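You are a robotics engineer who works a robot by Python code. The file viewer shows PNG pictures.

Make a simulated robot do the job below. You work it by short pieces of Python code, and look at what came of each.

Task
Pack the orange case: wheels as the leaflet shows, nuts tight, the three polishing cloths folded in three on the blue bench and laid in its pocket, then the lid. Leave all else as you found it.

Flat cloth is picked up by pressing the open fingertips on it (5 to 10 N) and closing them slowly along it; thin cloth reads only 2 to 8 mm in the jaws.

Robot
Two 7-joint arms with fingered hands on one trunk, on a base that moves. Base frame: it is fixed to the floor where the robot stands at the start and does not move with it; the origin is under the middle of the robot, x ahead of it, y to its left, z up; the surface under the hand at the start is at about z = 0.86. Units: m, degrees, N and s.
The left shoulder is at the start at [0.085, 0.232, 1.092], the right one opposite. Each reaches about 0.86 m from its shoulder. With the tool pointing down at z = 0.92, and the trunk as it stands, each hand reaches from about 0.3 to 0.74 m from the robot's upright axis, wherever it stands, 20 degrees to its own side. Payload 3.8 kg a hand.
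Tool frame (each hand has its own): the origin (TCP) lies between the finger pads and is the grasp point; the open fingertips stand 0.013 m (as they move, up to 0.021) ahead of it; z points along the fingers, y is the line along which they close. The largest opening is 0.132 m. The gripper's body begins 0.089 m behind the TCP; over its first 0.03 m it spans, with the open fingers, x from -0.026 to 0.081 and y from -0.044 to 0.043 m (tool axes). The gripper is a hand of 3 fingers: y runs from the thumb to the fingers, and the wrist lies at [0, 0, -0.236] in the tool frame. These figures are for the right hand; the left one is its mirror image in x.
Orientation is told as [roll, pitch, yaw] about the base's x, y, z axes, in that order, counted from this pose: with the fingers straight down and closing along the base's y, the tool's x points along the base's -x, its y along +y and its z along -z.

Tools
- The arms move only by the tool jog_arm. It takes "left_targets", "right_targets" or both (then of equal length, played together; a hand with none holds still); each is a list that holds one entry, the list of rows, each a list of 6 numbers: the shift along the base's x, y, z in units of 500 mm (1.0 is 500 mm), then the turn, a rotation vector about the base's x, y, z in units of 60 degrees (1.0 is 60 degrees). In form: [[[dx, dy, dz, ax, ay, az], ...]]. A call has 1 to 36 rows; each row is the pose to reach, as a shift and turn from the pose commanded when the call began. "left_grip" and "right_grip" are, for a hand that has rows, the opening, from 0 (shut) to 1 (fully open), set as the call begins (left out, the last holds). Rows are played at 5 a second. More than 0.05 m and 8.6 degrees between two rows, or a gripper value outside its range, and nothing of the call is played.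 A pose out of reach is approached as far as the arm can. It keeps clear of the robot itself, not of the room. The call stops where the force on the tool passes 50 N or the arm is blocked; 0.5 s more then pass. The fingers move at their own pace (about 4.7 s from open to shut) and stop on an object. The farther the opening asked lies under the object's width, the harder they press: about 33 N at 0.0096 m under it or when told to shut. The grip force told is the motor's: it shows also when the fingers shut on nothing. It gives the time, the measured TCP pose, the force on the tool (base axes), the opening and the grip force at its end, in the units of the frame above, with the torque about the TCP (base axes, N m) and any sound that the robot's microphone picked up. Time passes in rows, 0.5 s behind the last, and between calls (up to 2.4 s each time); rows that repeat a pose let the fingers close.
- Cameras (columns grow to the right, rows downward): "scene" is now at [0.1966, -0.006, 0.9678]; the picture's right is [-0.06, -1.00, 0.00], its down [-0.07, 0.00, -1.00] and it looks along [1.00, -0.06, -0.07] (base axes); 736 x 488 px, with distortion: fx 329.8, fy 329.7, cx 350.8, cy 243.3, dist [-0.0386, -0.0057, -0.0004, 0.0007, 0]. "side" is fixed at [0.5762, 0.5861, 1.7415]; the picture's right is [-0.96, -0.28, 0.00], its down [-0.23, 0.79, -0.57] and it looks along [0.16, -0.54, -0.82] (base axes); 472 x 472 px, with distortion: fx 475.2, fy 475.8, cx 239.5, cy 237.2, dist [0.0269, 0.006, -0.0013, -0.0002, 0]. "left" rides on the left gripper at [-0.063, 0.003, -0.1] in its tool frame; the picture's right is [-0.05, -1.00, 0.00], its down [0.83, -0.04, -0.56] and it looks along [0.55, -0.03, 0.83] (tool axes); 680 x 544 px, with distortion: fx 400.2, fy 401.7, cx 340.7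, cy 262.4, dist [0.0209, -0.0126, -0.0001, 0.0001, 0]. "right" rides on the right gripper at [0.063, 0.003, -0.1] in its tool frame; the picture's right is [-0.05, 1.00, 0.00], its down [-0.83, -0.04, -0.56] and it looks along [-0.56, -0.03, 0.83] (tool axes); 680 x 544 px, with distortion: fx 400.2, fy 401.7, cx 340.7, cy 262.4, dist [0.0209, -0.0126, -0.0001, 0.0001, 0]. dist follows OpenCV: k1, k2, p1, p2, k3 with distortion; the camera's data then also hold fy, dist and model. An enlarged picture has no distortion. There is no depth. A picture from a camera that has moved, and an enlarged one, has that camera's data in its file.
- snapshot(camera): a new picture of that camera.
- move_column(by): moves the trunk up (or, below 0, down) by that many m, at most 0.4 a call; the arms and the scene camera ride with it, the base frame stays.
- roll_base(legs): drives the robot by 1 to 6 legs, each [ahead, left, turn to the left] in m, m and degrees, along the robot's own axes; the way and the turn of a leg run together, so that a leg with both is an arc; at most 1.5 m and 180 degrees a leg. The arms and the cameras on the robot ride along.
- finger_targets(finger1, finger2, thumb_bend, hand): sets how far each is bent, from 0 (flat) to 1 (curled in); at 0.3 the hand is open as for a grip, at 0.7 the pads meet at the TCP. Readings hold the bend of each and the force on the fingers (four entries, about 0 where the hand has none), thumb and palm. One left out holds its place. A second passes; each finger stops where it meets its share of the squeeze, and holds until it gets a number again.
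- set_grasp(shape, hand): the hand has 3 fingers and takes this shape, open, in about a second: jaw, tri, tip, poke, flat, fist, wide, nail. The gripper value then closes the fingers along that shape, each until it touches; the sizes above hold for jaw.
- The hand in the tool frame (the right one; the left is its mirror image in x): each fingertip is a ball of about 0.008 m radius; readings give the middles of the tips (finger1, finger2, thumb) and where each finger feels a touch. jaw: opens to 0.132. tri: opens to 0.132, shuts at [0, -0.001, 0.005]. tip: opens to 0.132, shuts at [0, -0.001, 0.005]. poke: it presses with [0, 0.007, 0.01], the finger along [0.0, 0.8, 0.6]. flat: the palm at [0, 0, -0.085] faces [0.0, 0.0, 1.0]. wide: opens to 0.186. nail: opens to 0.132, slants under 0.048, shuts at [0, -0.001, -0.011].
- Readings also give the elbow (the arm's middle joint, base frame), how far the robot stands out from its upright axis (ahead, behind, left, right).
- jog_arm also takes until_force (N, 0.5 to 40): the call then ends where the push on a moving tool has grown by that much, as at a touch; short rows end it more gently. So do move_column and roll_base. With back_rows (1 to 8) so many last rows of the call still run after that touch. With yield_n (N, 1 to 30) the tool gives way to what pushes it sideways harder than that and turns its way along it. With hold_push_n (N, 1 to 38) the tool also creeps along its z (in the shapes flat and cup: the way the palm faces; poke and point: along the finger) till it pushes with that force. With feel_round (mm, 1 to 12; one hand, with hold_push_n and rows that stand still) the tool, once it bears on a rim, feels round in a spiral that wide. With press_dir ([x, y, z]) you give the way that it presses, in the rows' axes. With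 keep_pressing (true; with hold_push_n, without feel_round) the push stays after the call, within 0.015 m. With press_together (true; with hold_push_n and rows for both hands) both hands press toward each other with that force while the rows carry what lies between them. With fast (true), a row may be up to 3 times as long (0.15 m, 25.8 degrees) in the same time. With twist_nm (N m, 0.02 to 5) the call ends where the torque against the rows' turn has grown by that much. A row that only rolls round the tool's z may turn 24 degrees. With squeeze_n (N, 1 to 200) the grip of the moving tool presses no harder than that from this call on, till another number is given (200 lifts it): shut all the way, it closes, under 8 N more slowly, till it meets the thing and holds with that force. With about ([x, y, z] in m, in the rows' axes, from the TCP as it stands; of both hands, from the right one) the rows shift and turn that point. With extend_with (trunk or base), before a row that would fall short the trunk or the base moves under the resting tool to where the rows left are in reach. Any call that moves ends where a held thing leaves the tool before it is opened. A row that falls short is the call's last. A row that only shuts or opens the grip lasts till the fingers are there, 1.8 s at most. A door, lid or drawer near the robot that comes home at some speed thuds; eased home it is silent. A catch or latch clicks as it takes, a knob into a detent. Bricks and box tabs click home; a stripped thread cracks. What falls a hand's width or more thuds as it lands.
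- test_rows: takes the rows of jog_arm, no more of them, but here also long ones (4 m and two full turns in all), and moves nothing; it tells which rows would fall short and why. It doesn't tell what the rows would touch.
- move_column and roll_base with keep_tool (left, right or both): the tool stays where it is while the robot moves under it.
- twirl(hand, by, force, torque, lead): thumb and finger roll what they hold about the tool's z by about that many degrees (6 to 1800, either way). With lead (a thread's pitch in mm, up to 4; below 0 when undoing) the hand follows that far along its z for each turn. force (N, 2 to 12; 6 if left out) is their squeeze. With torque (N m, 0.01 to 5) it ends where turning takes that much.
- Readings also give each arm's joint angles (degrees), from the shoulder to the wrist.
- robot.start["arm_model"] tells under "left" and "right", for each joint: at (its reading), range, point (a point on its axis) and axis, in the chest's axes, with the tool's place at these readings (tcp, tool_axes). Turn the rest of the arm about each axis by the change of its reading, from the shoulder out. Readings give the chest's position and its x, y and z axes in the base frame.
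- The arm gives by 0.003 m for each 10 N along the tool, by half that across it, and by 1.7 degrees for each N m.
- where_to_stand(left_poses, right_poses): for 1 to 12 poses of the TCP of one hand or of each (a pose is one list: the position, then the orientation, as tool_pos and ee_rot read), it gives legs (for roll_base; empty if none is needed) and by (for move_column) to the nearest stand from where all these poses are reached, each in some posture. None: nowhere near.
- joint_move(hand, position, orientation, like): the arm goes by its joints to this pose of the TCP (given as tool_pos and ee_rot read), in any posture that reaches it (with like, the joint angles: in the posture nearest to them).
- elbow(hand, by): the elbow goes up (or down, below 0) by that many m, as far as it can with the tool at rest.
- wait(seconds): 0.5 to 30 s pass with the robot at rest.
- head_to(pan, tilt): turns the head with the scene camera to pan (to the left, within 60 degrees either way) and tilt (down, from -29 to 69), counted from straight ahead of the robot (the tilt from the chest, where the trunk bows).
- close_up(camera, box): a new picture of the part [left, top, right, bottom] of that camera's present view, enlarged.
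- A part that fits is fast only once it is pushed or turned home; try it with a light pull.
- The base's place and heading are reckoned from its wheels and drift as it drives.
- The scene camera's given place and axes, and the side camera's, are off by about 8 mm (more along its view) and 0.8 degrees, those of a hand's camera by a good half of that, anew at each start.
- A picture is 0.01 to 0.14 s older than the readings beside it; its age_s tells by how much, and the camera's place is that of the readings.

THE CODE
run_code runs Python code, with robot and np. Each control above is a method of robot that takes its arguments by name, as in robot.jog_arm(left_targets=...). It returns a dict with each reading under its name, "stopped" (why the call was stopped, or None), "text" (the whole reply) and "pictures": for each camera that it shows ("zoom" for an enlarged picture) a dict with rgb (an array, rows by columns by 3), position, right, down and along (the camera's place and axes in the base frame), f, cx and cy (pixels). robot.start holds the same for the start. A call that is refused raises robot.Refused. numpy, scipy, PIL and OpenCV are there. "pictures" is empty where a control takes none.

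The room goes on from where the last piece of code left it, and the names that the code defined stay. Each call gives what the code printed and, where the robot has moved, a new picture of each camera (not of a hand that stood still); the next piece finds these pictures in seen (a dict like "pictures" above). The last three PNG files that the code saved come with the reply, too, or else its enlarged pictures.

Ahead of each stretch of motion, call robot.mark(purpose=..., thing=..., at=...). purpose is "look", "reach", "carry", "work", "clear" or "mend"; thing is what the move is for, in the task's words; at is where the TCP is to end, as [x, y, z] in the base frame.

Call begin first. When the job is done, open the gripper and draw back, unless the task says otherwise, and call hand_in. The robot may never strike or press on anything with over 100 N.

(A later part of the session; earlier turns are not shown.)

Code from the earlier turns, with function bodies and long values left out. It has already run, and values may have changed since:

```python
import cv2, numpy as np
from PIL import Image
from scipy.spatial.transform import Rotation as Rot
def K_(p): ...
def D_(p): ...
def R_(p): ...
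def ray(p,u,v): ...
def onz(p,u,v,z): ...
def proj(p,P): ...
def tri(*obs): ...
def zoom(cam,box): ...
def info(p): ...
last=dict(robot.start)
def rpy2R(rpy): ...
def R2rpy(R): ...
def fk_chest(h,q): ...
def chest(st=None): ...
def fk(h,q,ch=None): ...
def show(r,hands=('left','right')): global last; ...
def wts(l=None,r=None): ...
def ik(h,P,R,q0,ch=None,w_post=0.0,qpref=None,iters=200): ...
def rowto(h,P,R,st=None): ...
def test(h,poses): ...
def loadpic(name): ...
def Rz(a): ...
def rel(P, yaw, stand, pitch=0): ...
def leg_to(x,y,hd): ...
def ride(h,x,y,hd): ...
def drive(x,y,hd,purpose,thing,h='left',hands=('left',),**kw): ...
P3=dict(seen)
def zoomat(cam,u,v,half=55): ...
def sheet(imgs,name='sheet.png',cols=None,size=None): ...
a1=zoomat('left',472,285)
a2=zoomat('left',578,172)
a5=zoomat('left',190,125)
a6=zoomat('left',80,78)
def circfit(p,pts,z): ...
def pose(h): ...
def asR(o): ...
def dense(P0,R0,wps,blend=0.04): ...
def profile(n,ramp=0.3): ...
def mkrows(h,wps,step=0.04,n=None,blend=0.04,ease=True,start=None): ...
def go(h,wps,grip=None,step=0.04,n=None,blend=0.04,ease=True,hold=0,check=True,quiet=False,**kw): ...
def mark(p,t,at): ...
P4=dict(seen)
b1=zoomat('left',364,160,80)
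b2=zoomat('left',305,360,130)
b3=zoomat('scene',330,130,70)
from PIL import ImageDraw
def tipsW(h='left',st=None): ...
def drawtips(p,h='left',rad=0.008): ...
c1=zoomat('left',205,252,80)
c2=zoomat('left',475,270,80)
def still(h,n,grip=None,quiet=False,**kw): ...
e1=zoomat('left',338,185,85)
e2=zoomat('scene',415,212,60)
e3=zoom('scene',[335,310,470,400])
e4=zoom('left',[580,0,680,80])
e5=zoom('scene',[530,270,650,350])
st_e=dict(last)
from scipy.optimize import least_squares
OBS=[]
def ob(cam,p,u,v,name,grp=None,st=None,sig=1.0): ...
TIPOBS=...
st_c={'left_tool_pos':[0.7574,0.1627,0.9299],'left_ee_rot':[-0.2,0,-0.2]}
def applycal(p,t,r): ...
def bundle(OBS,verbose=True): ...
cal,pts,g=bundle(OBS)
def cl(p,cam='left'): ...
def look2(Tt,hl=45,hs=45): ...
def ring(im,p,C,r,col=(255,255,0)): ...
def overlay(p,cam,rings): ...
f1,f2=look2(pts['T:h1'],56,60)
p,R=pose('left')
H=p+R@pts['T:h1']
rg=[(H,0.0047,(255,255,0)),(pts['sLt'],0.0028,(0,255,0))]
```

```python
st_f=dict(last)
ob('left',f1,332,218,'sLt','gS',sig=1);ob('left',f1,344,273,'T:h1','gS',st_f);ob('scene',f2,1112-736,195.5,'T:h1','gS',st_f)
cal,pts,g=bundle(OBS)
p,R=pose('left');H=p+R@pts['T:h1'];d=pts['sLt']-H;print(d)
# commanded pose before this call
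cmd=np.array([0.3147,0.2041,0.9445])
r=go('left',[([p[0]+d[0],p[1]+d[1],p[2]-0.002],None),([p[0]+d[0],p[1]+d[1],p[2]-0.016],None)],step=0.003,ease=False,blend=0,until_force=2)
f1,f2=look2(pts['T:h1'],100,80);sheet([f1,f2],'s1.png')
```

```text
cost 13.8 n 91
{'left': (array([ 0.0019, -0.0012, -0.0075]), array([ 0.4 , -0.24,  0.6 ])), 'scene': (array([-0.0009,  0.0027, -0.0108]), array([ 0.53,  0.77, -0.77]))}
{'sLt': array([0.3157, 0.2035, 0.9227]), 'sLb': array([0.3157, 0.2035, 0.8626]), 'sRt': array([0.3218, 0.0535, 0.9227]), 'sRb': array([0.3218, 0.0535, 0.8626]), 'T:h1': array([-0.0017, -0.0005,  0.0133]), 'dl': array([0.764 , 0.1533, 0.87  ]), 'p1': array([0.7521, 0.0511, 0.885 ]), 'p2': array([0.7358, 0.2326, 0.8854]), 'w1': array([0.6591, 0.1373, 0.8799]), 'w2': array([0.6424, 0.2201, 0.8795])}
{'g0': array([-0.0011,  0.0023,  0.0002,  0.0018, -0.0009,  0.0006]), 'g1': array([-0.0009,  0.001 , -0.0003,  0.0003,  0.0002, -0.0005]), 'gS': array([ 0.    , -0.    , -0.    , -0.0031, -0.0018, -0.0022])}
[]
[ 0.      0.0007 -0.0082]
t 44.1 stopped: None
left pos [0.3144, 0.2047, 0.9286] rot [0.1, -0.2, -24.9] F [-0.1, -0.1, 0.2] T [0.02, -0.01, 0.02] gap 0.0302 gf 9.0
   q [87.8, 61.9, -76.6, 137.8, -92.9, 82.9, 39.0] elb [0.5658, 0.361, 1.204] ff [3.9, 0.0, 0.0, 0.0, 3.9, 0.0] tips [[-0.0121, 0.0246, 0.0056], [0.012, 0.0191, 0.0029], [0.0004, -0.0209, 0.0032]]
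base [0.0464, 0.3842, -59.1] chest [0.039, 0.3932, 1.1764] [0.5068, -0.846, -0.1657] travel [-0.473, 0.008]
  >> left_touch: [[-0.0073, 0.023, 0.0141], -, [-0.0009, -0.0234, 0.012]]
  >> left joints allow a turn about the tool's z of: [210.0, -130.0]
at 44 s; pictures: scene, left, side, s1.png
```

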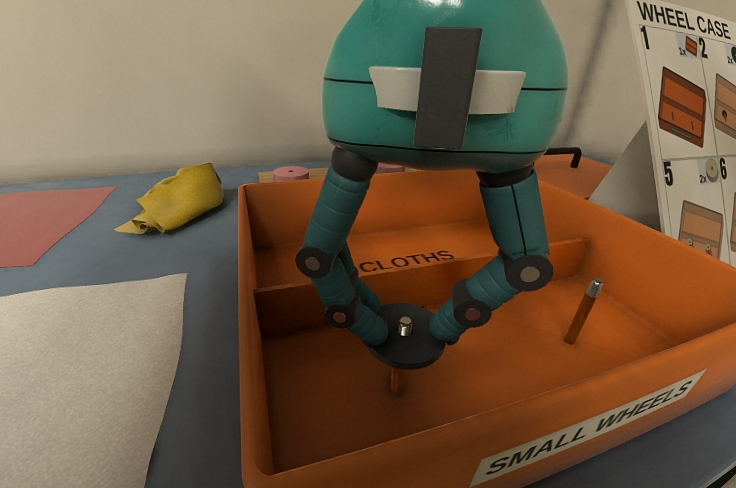

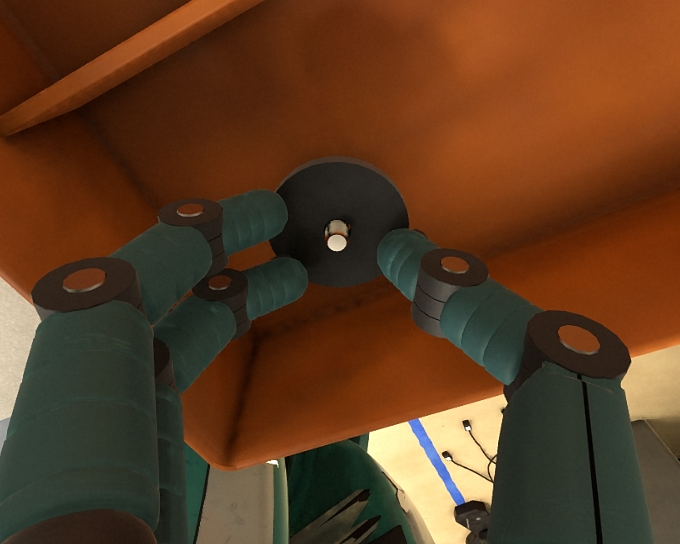

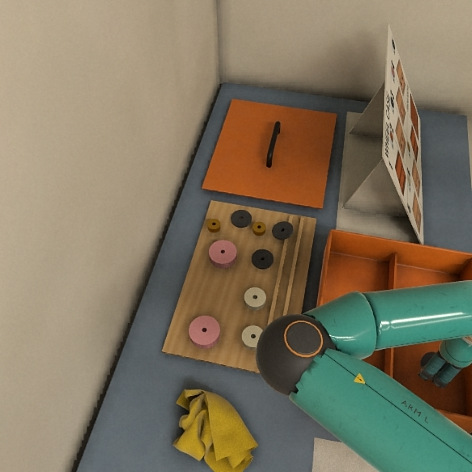

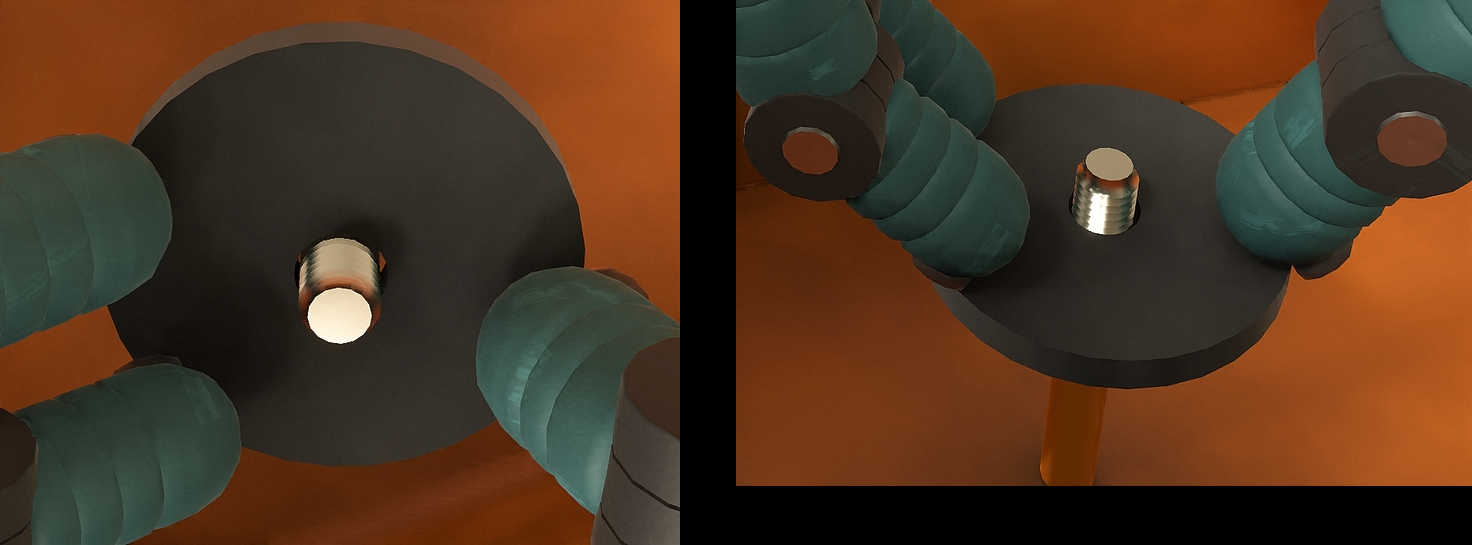

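```python
p,R=pose('left')
r=go('left',[([p[0],p[1],0.878],None)],step=0.005,ease=False,until_force=2.5)
f1,f2=look2(pts['T:h1'],100,80);sheet([f1,f2],'s1.png')
```

```text
t 47.0 stopped: stopped in row 11 (left hand): the force on the tool changed by as much as was asked; the commanded pose now lies on the row's line, as far along as the tool got
left pos [0.3148, 0.2045, 0.882] rot [0.1, -0.1, -24.9] F [0.0, 0.1, 0.2] T [-0.01, 0.0, 0.02] gap 0.03 gf 8.3
   q [83.0, 59.5, -81.5, 136.0, -101.4, 80.0, 39.2] elb [0.564, 0.357, 1.1758] ff [3.7, 0.0, 0.0, 0.0, 3.8, 0.0] tips [[-0.0121, 0.0246, 0.0056], [0.0117, 0.0182, 0.0043], [0.0004, -0.0209, 0.0032]]
base [0.0464, 0.3841, -59.1] chest [0.0388, 0.3936, 1.1767] [0.5069, -0.8463, -0.164] travel [-0.473, 0.009]
  >> left_touch: [[-0.0069, 0.0224, 0.0143], -, [-0.0009, -0.0233, 0.013]]
  >> left joints allow a turn about the tool's z of: [210.0, -130.0]
  >> stopped in row 11 (left hand): the force on the tool changed by as much as was asked; the commanded pose now lies on the row's line, as far along as the tool got
at 47 s; pictures: scene, left, side, s1.png
```

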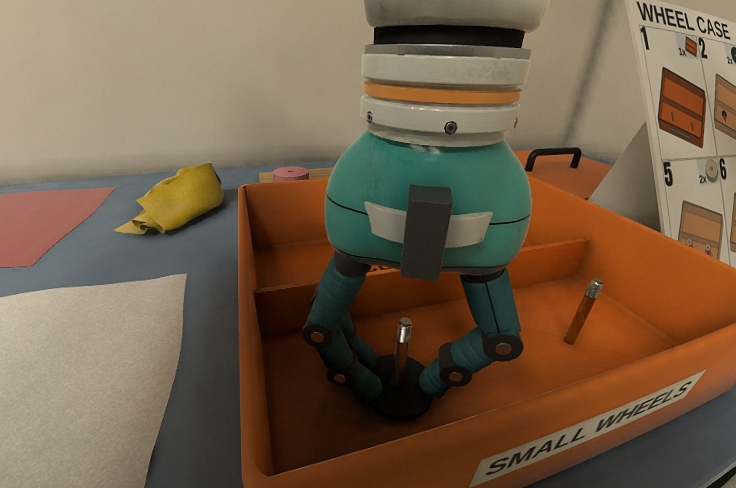

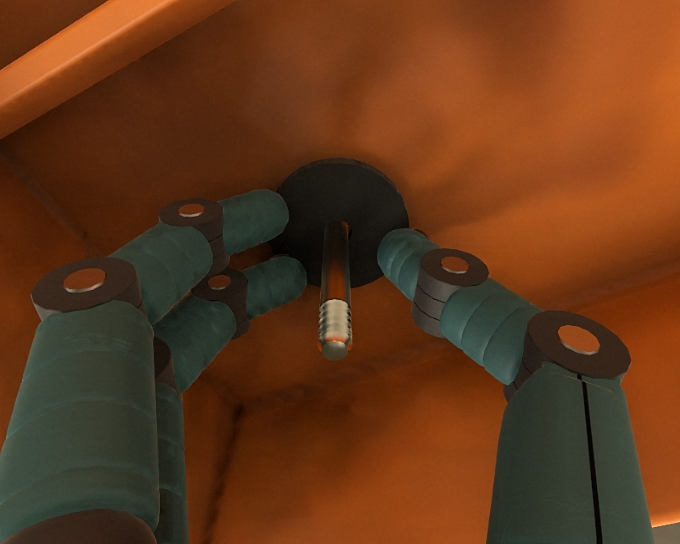

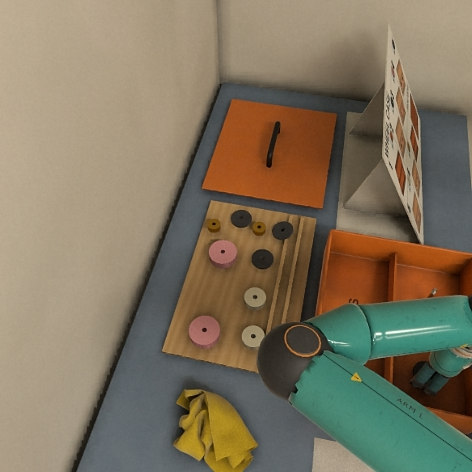

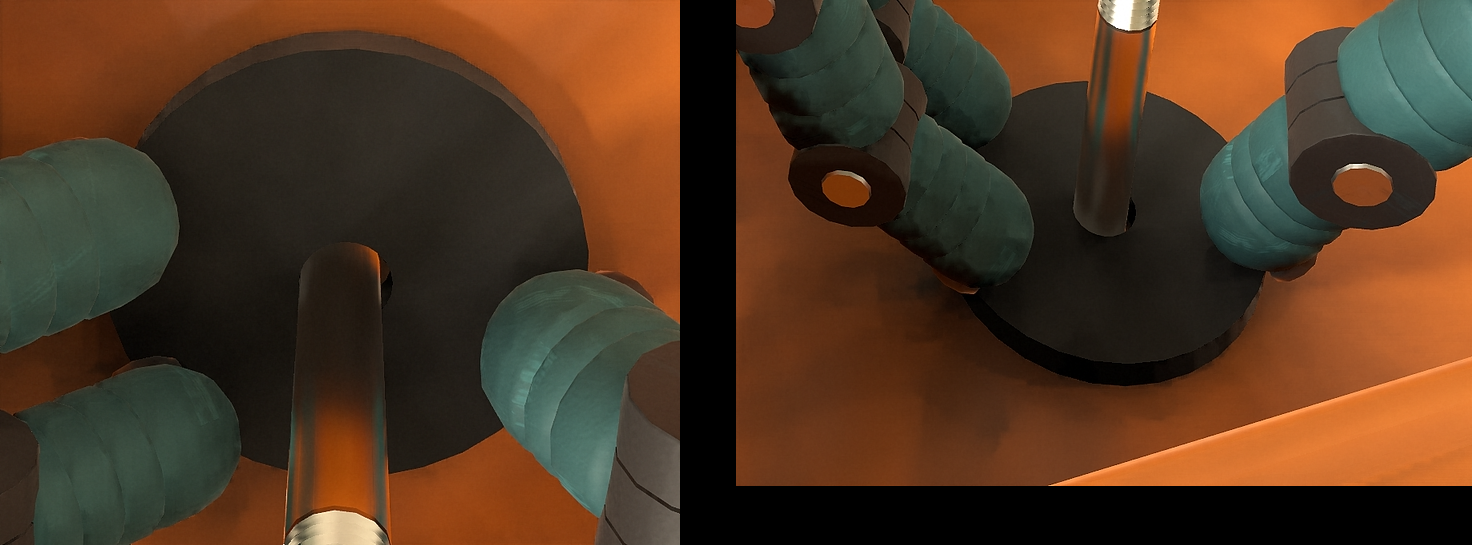

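```python
def go2(h,pre,wps,grip=None,step=0.04,blend=0.04,hold=0,n=None,check=True,**kw):
    # 'pre' rows stand still while the fingers open, then the path
    rows=[[0.]*6]*pre+mkrows(h,wps,step,n,blend);rows+=[rows[-1]]*hold
    if check:
        t=robot.test_rows(**{h+'_targets':[rows]})['text']
        if 'every row is in reach' not in t: raise Exception('NOT MOVED: '+t)
    a={h+'_targets':[rows]}
    if grip is not None: a[h+'_grip']=float(grip)
    r=robot.jog_arm(**a,**kw);show(r,(h,));return r
p,R=pose('left');TCP_SL=p.copy()
mark('clear','wheels (first dark disc)',[p[0],p[1],0.97])
r=go2('left',2,[([p[0],p[1],0.945],None)],grip=0.056/0.132,step=0.025)
mark('reach','wheels (second dark disc)',[0.672,0.046,0.881])
r=go('left',[([p[0]+0.005,p[1],0.99],None),([0.60,0.075,0.995],None),([0.672,0.046,0.925],None)],blend=0.03,hold=1)
z=zoomat('left',335,190,100)
```

```text
t 49.2 stopped: None
left pos [0.3147, 0.204, 0.9455] rot [0.1, -0.2, -24.9] F [-0.2, 0.1, 0.1] T [-0.01, -0.03, 0.01] gap 0.056 gf 0.0
   q [89.5, 62.7, -74.9, 137.9, -89.8, 83.8, 38.6] elb [0.5649, 0.3628, 1.215] ff [0.1, 0.0, 0.0, 0.0, 0.1, 0.1] tips [[-0.0122, 0.0358, 0.0056], [0.0123, 0.0361, 0.0048], [0.0004, -0.037, 0.0037]]
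base [0.0464, 0.3842, -59.1] chest [0.0388, 0.3935, 1.1768] [0.5069, -0.8463, -0.1639] travel [-0.473, 0.009]
  >> left joints allow a turn about the tool's z of: [210.0, -130.0]
t 52.8 stopped: None
left pos [0.6715, 0.047, 0.9245] rot [0.3, -0.1, -25.1] F [0.0, 0.1, 0.2] T [0.0, 0.01, 0.01] gap 0.056 gf 0.1
   q [87.2, 52.2, -75.2, 45.7, -86.0, 85.4, -44.5] elb [0.544, 0.3161, 1.183] ff [0.1, 0.0, 0.1, 0.0, 0.0, 0.0] tips [[-0.0122, 0.0358, 0.0056], [0.0123, 0.0361, 0.0048], [0.0004, -0.037, 0.0037]]
base [0.0464, 0.3842, -59.1] chest [0.0388, 0.3934, 1.1766] [0.5069, -0.8462, -0.1646] travel [-0.473, 0.009]
  >> left joints allow a turn about the tool's z of: [120.0, -210.0]
at 53 s; pictures: scene, left, side, 221_zoom.png
```

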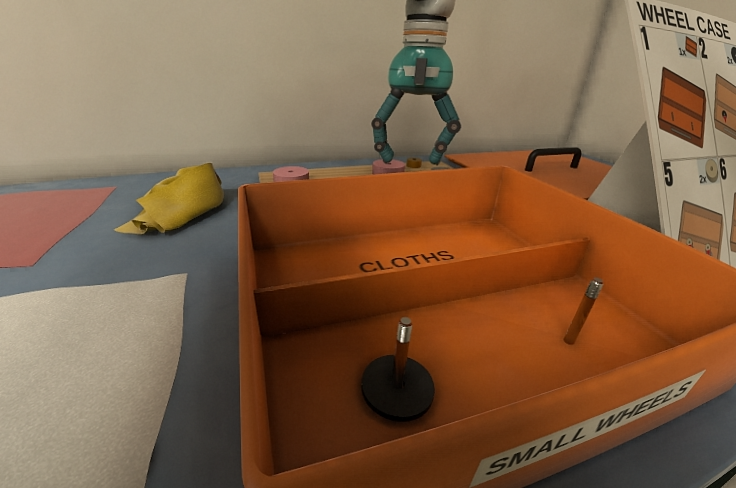

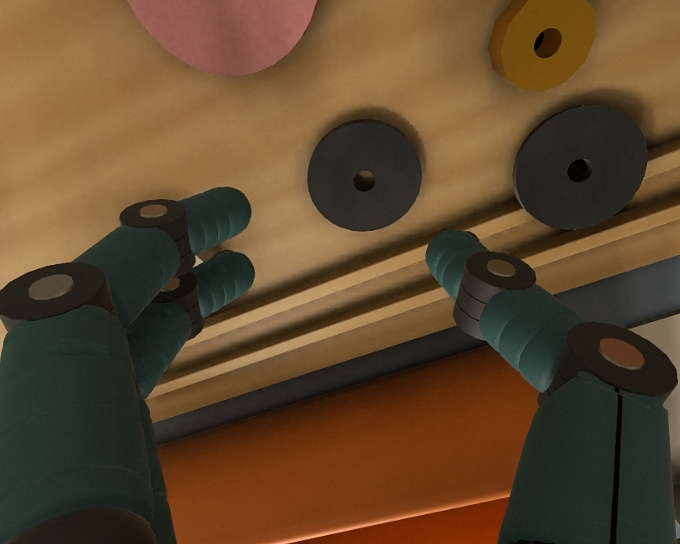

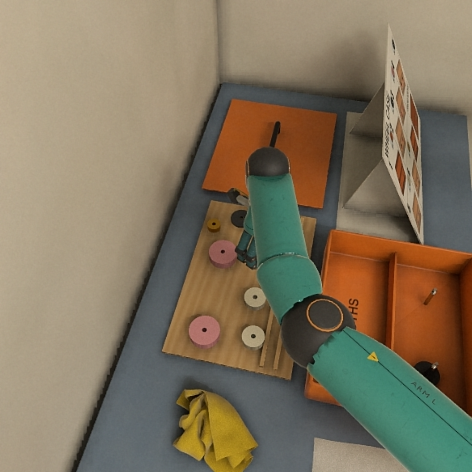

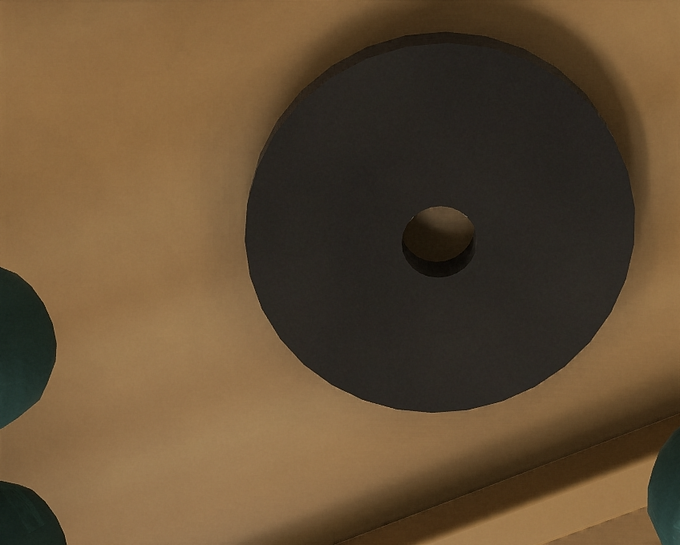

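```python
for zz in (0.868,0.871,0.874): print(zz,circfit(cl(z),[(245,230),(440,43),(635,220),(436,412)],zz),onz(cl(z),438.5,241.5,zz))
Lp=seen['left']
print('n1',onz(cl(Lp),547,43,0.878),'d_rail',onz(cl(Lp),579,170,0.876))
D=onz(cl(z),438.5,241.5,0.871)
def grab_disc(D,yaw,ztouch=0.8806):
    r=go('left',[([D[0],D[1],ztouch+0.02],[0,0,yaw]),([D[0],D[1],ztouch+0.007],[0,0,yaw])],step=0.02,blend=0.008,quiet=True)
    r=go('left',[([D[0],D[1],ztouch-0.008],[0,0,yaw])],step=0.003,ease=False,until_force=3,quiet=True)
    r=still('left',4,grip=0.018/0.132,squeeze_n=10,hold_push_n=4)
grab_disc(D,-25)
z=zoomat('left',340,240,150)
```

```text
0.868 (array([0.6687, 0.0354]), np.float64(0.04889611632039765), np.float64(4.570042053880785e-05)) [0.6687 0.0355 0.868 ]
0.871 (array([0.6698, 0.0351]), np.float64(0.047994326158168246), np.float64(4.485756855154496e-05)) [0.6699 0.0352 0.871 ]
0.874 (array([0.671 , 0.0349]), np.float64(0.04709253599589607), np.float64(4.401471653990574e-05)) [0.6711 0.0349 0.874 ]
n1 [ 0.6943 -0.0389  0.878 ] d_rail [ 0.643  -0.0459  0.876 ]
stopped None [0.6705, 0.0344, 0.888]
stopped stopped in row 5 (left hand): the force on the tool changed by as much as was asked; the commanded pose now lies on the row's line, as far along as the tool got [0.6697, 0.0351, 0.8814]
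t 57.1 stopped: None
left pos [0.6698, 0.035, 0.8817] rot [-0.1, -0.1, -24.8] F [-0.1, -0.1, 3.3] T [-0.01, -0.06, 0.02] gap 0.0338 gf 5.1
   q [84.6, 46.9, -75.5, 38.5, -86.5, 81.6, -47.1] elb [0.5312, 0.297, 1.1589] ff [2.4, 1.9, 0.1, 0.0, 4.2, 0.0] tips [[-0.0123, 0.0263, 0.0046], [0.0127, 0.024, 0.0051], [0.0001, -0.0264, 0.0036]]
base [0.0464, 0.3842, -59.1] chest [0.0386, 0.3935, 1.1766] [0.5069, -0.8462, -0.1645] travel [-0.473, 0.009]
  >> left_touch: [[-0.011, 0.0214, 0.0104], [0.0098, 0.0205, 0.01], [-0.0014, -0.0232, 0.0107]]
  >> left joints allow a turn about the tool's z of: [120.0, -220.0]
at 57 s; pictures: scene, left, side, 228_zoom.png
```

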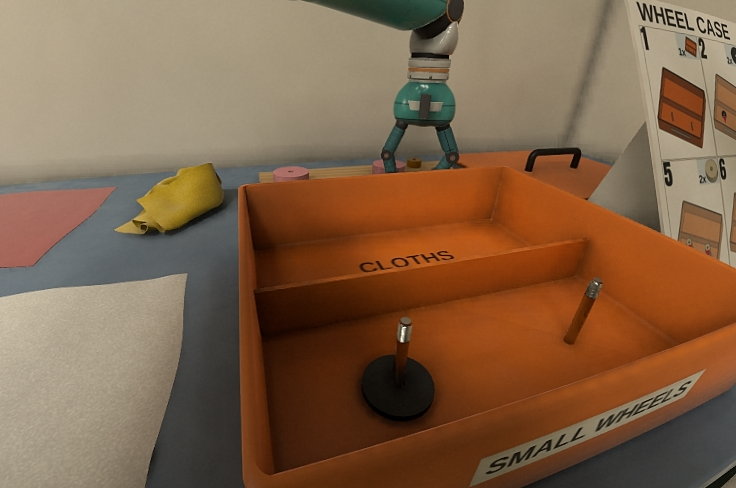

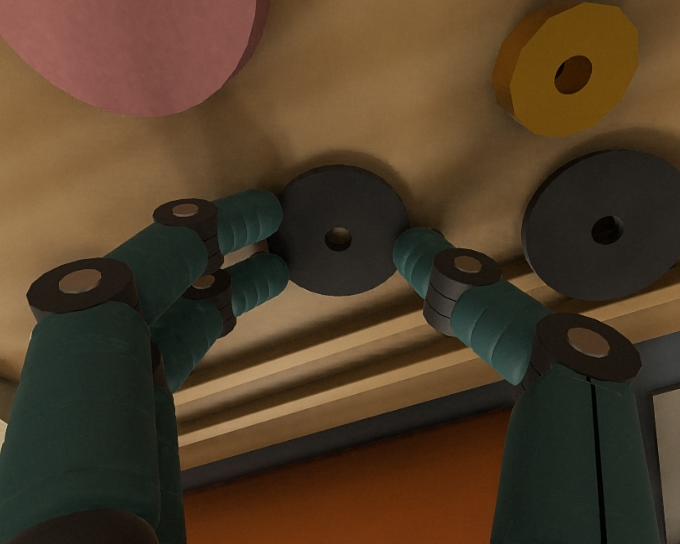

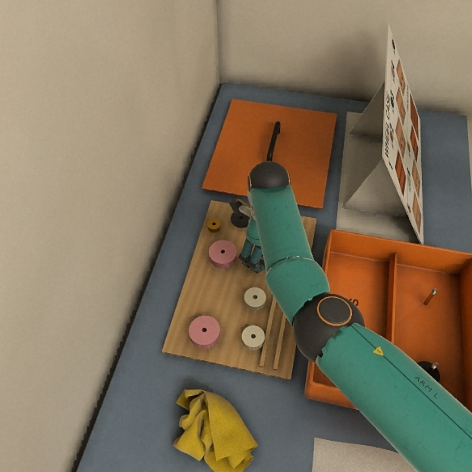

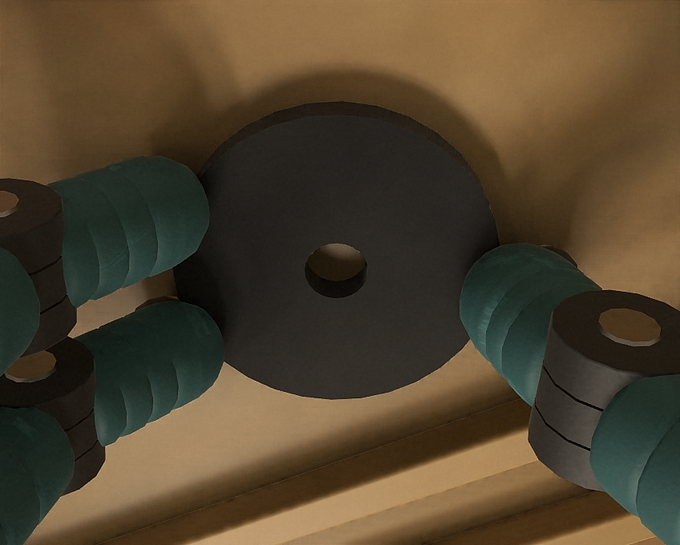

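```python
SR=pts['sRt'].copy()
mark('carry','wheels (second dark disc)',[SR[0],SR[1],0.882])
def liftrows(h,dzs,**kw):
    r=robot.jog_arm(**{h+'_targets':[[[0,0,d/0.5,0,0,0] for d in dzs]]},**kw);show(r,(h,));return r
r=liftrows('left',[0.001,0.0025,0.0055,0.010,0.016])
z=zoomat('left',340,240,150)
```

```text
t 58.4 stopped: None
left pos [0.6695, 0.0351, 0.8966] rot [0.0, -0.1, -24.8] F [-0.2, 0.0, -0.2] T [0.01, -0.04, 0.0] gap 0.0285 gf 10.0
   q [85.7, 48.0, -75.4, 40.0, -86.4, 83.0, -46.3] elb [0.533, 0.2989, 1.1671] ff [3.1, 3.4, 0.1, 0.0, 6.6, 0.0] tips [[-0.0122, 0.0224, 0.0052], [0.0117, 0.0218, 0.0049], [-0.0005, -0.0219, 0.004]]
base [0.0464, 0.3842, -59.1] chest [0.0389, 0.3934, 1.1766] [0.5069, -0.8462, -0.1646] travel [-0.473, 0.009]
  >> left_touch: [[-0.007, 0.0211, 0.0135], [0.0059, 0.0204, 0.0143], [-0.0042, -0.0249, 0.0141]]
  >> left joints allow a turn about the tool's z of: [120.0, -220.0]
at 58 s; pictures: scene, left, side, 231_zoom.png
```

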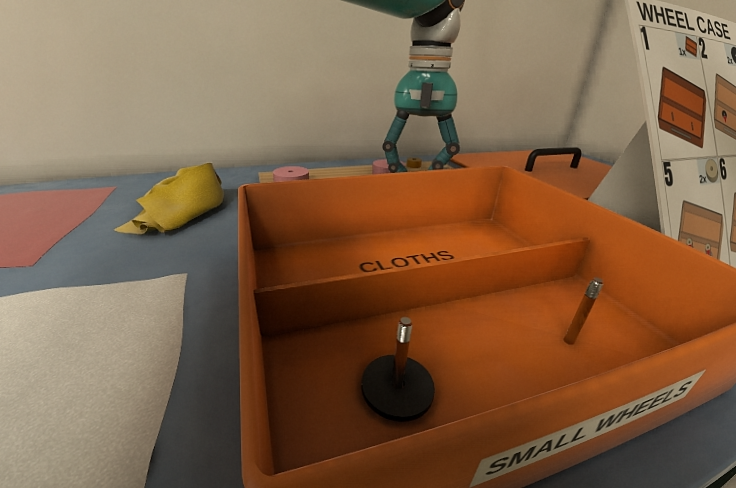

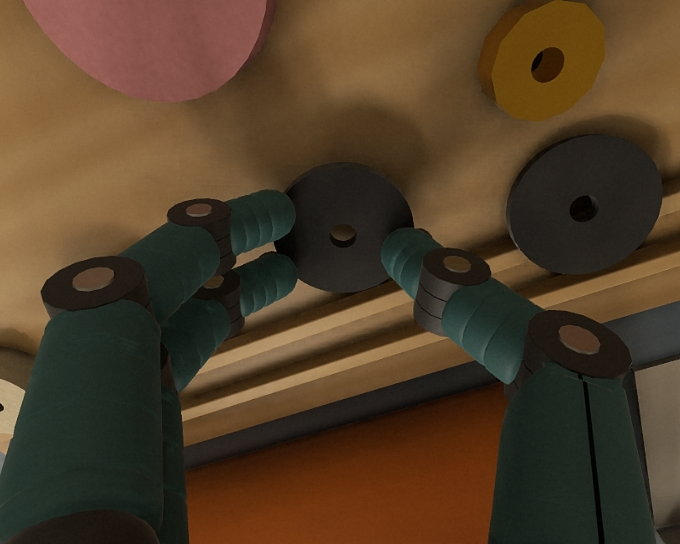

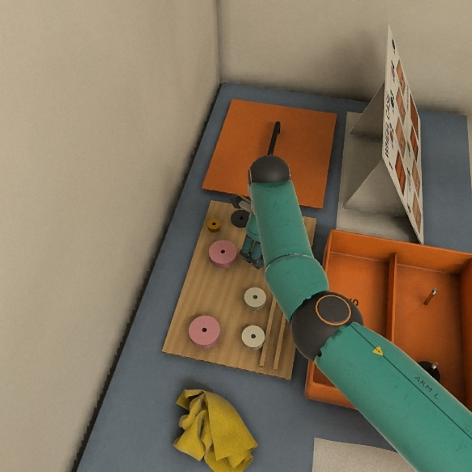

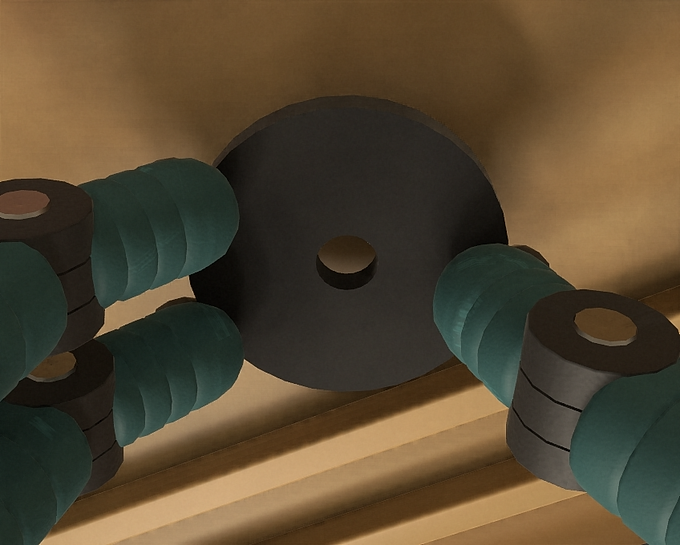

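```python
def intool(p,u,v,tz,st=None):
    st=st or last;P=np.array(st['left_tool_pos']);R=rpy2R(st['left_ee_rot']);o,d=ray(cl(p),u,v);o=R.T@(o-P);d=R.T@d
    return o+d*(tz-o[2])/d[2]
hT=intool(z,346,262.5,0.0133);print(hT)
def over(S,hT,yaw,gap,th):
    R=rpy2R([0,0,yaw]);return np.array(S)+[0,0,gap+th]-R@hT
T=over(SR,hT,-25,0.004,0.005);print(T)
p,_=pose('left')
r=go('left',[([p[0]-0.005,p[1],0.935],None),([0.60,0.05,0.985],None),([0.40,0.056,0.99],None),([T[0],T[1],0.975],[0,0,-25]),(T,[0,0,-25])],step=0.03,blend=0.02,hold=1)
def check(S,hT,hl=56,hs=60):
    f1,f2=look2(hT,hl,hs);p,R=pose('left');H=p+R@hT
    rg=[(H,0.0047,(255,255,0)),(S,0.0028,(0,255,0))]
    sheet([overlay(f1,'left',rg),overlay(f2,'scene',rg)],'s1.png');print('hole',H,'stud',S,'px',proj(cl(f1),[H,S]).round(0).tolist(),proj(cl(f2,'scene'),[H,S]).round(0).tolist());return f1,f2
f1,f2=check(SR,hT)
```

```text
[ 0.0005 -0.0022  0.0133]
[0.3232 0.0553 0.945 ]
t 62.5 stopped: None
left pos [0.3234, 0.0553, 0.9445] rot [-0.2, 0.2, -25.3] F [-0.1, -0.1, 0.2] T [0.01, -0.01, 0.02] gap 0.0285 gf 10.0
   q [93.0, 46.2, -75.8, 104.5, -88.5, 85.4, 21.4] elb [0.52, 0.2811, 1.2029] ff [3.6, 3.3, 0.1, 0.0, 6.9, 0.0] tips [[-0.0122, 0.0224, 0.0052], [0.0117, 0.0218, 0.0049], [-0.0005, -0.0219, 0.004]]
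base [0.0464, 0.3842, -59.1] chest [0.0386, 0.3938, 1.1769] [0.507, -0.8465, -0.1623] travel [-0.473, 0.009]
  >> left_touch: [[-0.0079, 0.0215, 0.0135], [0.007, 0.0217, 0.0136], [-0.0049, -0.0251, 0.0142]]
  >> left joints allow a turn about the tool's z of: [190.0, -150.0]
hole [0.322  0.0535 0.9312] stud [0.3218 0.0535 0.9227] px [[344.0, 277.0], [342.0, 207.0]] [[359.0, 195.0], [332.0, 253.0]]
at 63 s; pictures: scene, left, side, s1.png
```

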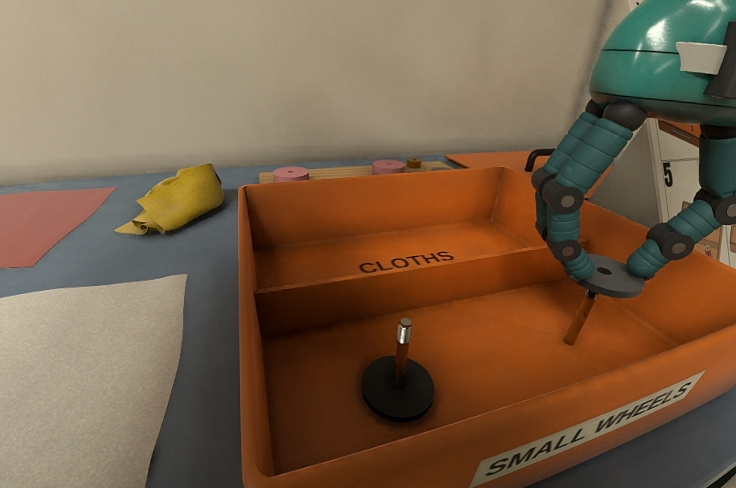

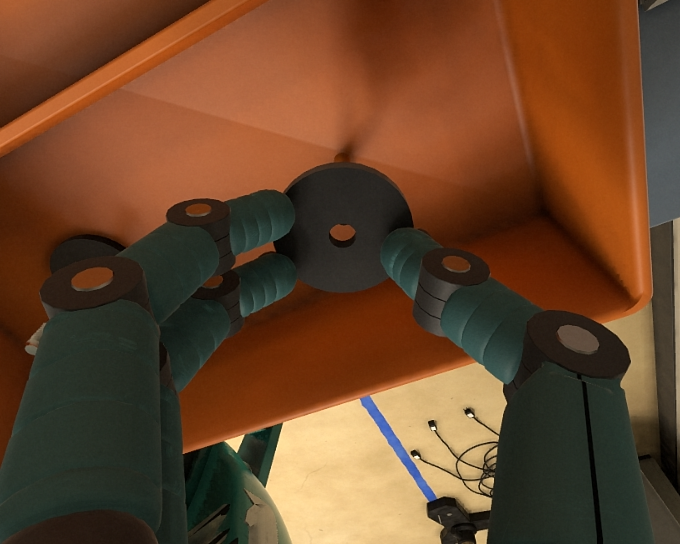

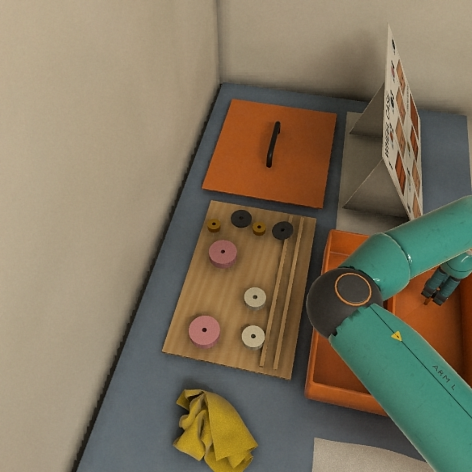

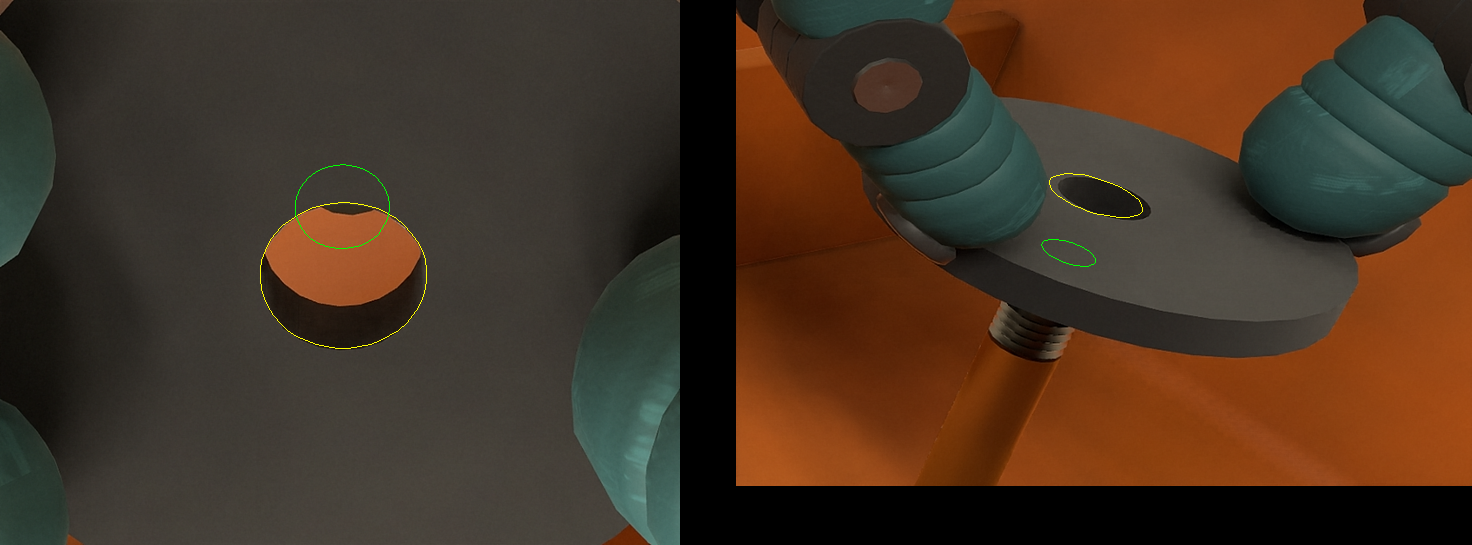

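```python
st_g=dict(last)
ob('left',f1,349,173,'sRt','gR',sig=1);ob('left',f1,343.5,275.5,'T:h2','gR',st_g);ob('scene',f2,1104-736,197,'T:h2','gR',st_g)
f3=zoomat('left',343,165,56)
cal,pts,g=bundle(OBS)
p,R=pose('left');H=p+R@pts['T:h2']+g['gR'][:3];print(pts['sRt']-H)
print(tri((cl(f1),349,173),(cl(e5,'scene'),406,63)),tri((cl(f1),343.5,275.5),(cl(f2,'scene'),368,197)))
sheet([overlay(f3,'left',[(pts['sRb']-g['gR'][:3],0.004,(0,255,0))])],'s1.png')
```

```text
cost 14.4 n 103
{'left': (array([ 0.0019, -0.0013, -0.0077]), array([ 0.38, -0.22,  0.56])), 'scene': (array([-0.0009,  0.0028, -0.0109]), array([ 0.55,  0.75, -0.8 ]))}
{'sLt': array([0.3158, 0.2034, 0.9226]), 'sLb': array([0.3158, 0.2034, 0.8625]), 'sRt': array([0.322 , 0.0534, 0.9226]), 'sRb': array([0.322 , 0.0534, 0.8625]), 'T:h1': array([-0.0017, -0.0005,  0.0133]), 'T:h2': array([ 0.0004, -0.0022,  0.0134]), 'dl': array([0.7642, 0.1535, 0.8701]), 'p1': array([0.7524, 0.0513, 0.885 ]), 'p2': array([0.736 , 0.2328, 0.8854]), 'w1': array([0.6594, 0.1374, 0.88  ]), 'w2': array([0.6426, 0.2202, 0.8797])}
{'g0': array([-0.0008,  0.0022,  0.0002,  0.0018, -0.001 ,  0.0005]), 'g1': array([-0.0007,  0.0012, -0.0004,  0.0003,  0.0001, -0.0004]), 'gR': array([-0.0014,  0.0008,  0.0009,  0.0008, -0.0003, -0.0004]), 'gS': array([ 0.    , -0.    , -0.    , -0.0033, -0.0021, -0.0021])}
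[]
[ 0.0014 -0.0009 -0.0094]
(array([0.323 , 0.0523, 0.9216]), [0.0003, 0.0003]) (array([0.3217, 0.0532, 0.9312]), [0.0004, 0.0004])
at 63 s; pictures: s1.png
```

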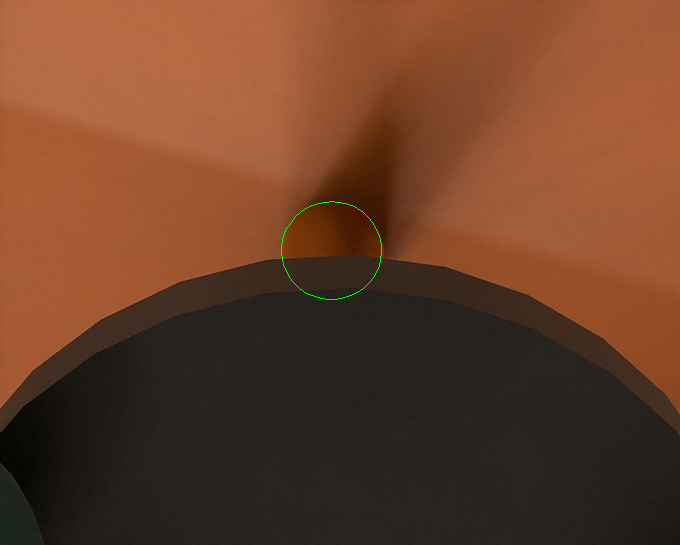

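```python
def slide(d,zend,first=0.002,until=2.5):
    p,R=pose('left');L=p[2]-zend
    zs=[first,first+0.003,first+0.006,first+0.009,first+0.012]
    while zs[-1]<L-1e-6: zs.append(min(L,zs[-1]+0.005))
    zs=[x for x in zs if x<=L+1e-6]
    rows=[[d[0]/0.5,d[1]/0.5,-x/0.5,0,0,0] for x in zs]
    r=robot.jog_arm(left_targets=[[[float(v) for v in w] for w in rows]],until_force=until);show(r,('left',));return r
r=slide([0.0014,-0.0009],0.878)
f1,f2=look2(pts['T:h2'],100,80);sheet([f1,f2],'s1.png')
```

```text
t 66.5 stopped: stopped in row 16 (left hand): the force on the tool changed by as much as was asked; the commanded pose now lies on the row's line, as far along as the tool got
left pos [0.3251, 0.0543, 0.8808] rot [-0.3, 0.2, -25.3] F [-0.1, 0.1, 0.0] T [-0.01, -0.02, 0.02] gap 0.0288 gf 10.0
   q [87.5, 43.7, -79.4, 102.6, -95.1, 80.5, 21.1] elb [0.5181, 0.2791, 1.167] ff [4.5, 4.0, 0.0, 0.0, 7.5, 0.1] tips [[-0.0122, 0.0224, 0.0052], [0.0123, 0.0207, 0.0047], [-0.0005, -0.0219, 0.004]]
base [0.0464, 0.3841, -59.1] chest [0.0385, 0.3938, 1.1769] [0.507, -0.8465, -0.1624] travel [-0.473, 0.008]
  >> left_touch: [[-0.007, 0.0207, 0.0128], [0.0075, 0.0201, 0.014], [-0.0055, -0.0242, 0.0134]]
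  >> left joints allow a turn about the tool's z of: [190.0, -150.0]
  >> stopped in row 16 (left hand): the force on the tool changed by as much as was asked; the commanded pose now lies on the row's line, as far along as the tool got
at 66 s; pictures: scene, left, side, s1.png
```

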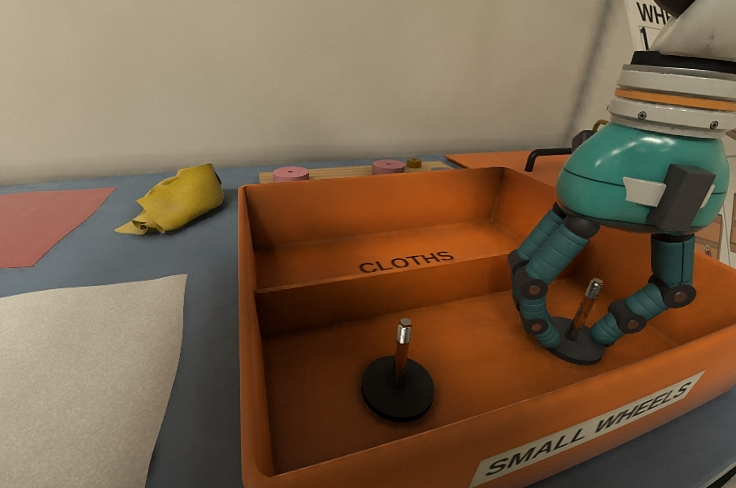

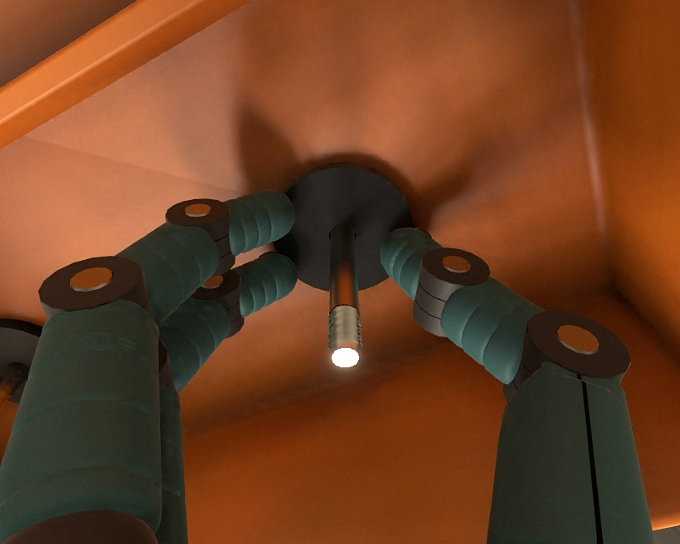

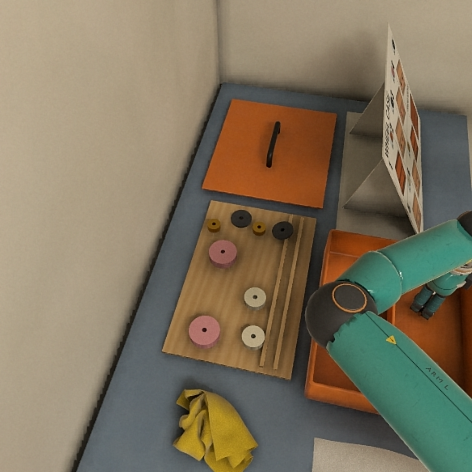

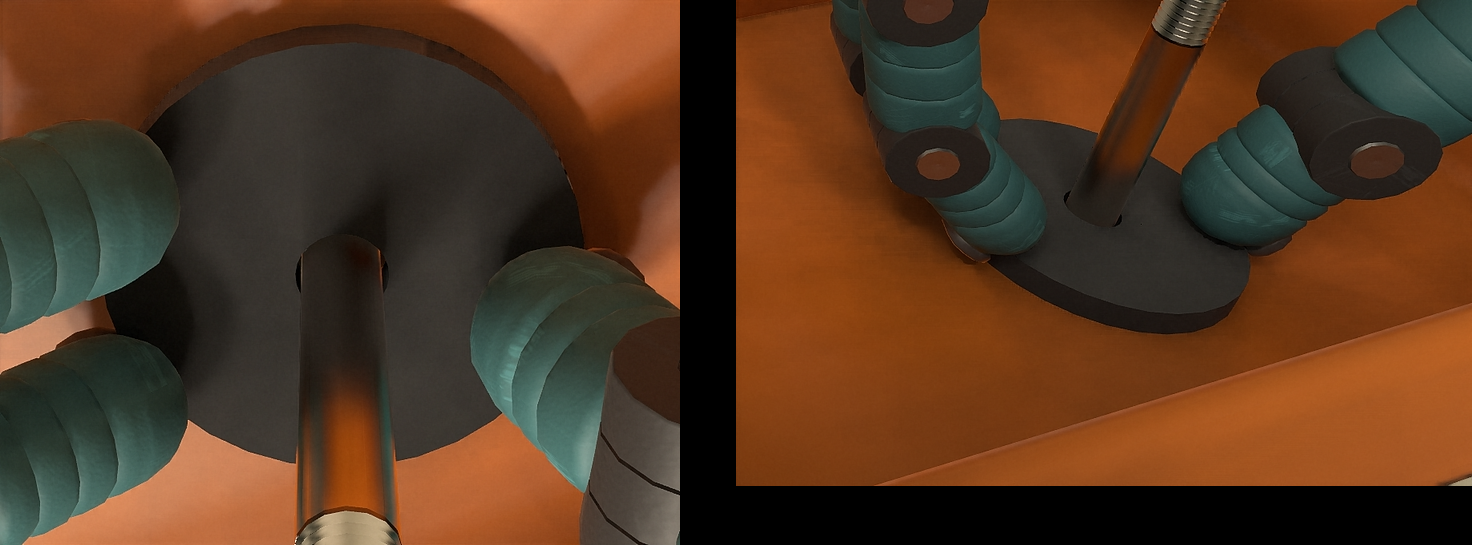

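```python
p,R=pose('left');TCP_SR=p.copy()
SRa=pts['sRt']-g['gR'][:3];SLa=pts['sLt'].copy()
mark('clear','wheels (second dark disc)',[p[0],p[1],0.945])
r=go2('left',2,[([p[0],p[1],0.945],None)],grip=0.056/0.132,step=0.025)
P2w=pts['p2']
mark('reach','wheels (first pink wheel)',[P2w[0],P2w[1],0.884])
r=go('left',[([p[0]+0.005,p[1]+0.005,0.99],None),([0.62,0.19,0.995],None),([P2w[0],P2w[1],0.93],[0,0,-25])],grip=0.076/0.132,blend=0.03,hold=1)
z=zoomat('left',335,200,120)
```

```text
t 68.8 stopped: None
left pos [0.3248, 0.0546, 0.9446] rot [-0.3, 0.2, -25.3] F [-0.1, 0.2, 0.0] T [-0.03, -0.02, 0.01] gap 0.056 gf 0.0
   q [92.6, 46.1, -75.3, 104.3, -88.8, 85.8, 21.2] elb [0.5211, 0.2808, 1.2011] ff [0.1, 0.0, 0.0, 0.0, 0.1, 0.0] tips [[-0.0118, 0.0348, 0.0044], [0.0116, 0.0356, 0.0047], [0.0002, -0.0375, 0.0045]]
base [0.0464, 0.3842, -59.1] chest [0.0386, 0.3937, 1.1769] [0.507, -0.8465, -0.1624] travel [-0.473, 0.008]
  >> left joints allow a turn about the tool's z of: [190.0, -150.0]
t 72.7 stopped: None
left pos [0.7362, 0.2329, 0.9302] rot [0.2, -0.1, -24.7] F [-0.1, 0.0, 0.1] T [0.01, -0.03, 0.01] gap 0.074 gf 0.1
   q [74.6, 83.1, -72.6, 73.1, -81.0, 80.3, -49.3] elb [0.587, 0.488, 1.2122] ff [0.1, 0.0, 0.1, 0.0, 0.0, 0.0] tips [[-0.0125, 0.0463, 0.0052], [0.0129, 0.0456, 0.0057], [0.0005, -0.0472, 0.0039]]
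base [0.0464, 0.3841, -59.1] chest [0.0385, 0.3943, 1.1777] [0.5073, -0.847, -0.1589] travel [-0.473, 0.008]
  >> left joints allow a turn about the tool's z of: [120.0, -220.0]
at 73 s; pictures: scene, left, side, 251_zoom.png
```

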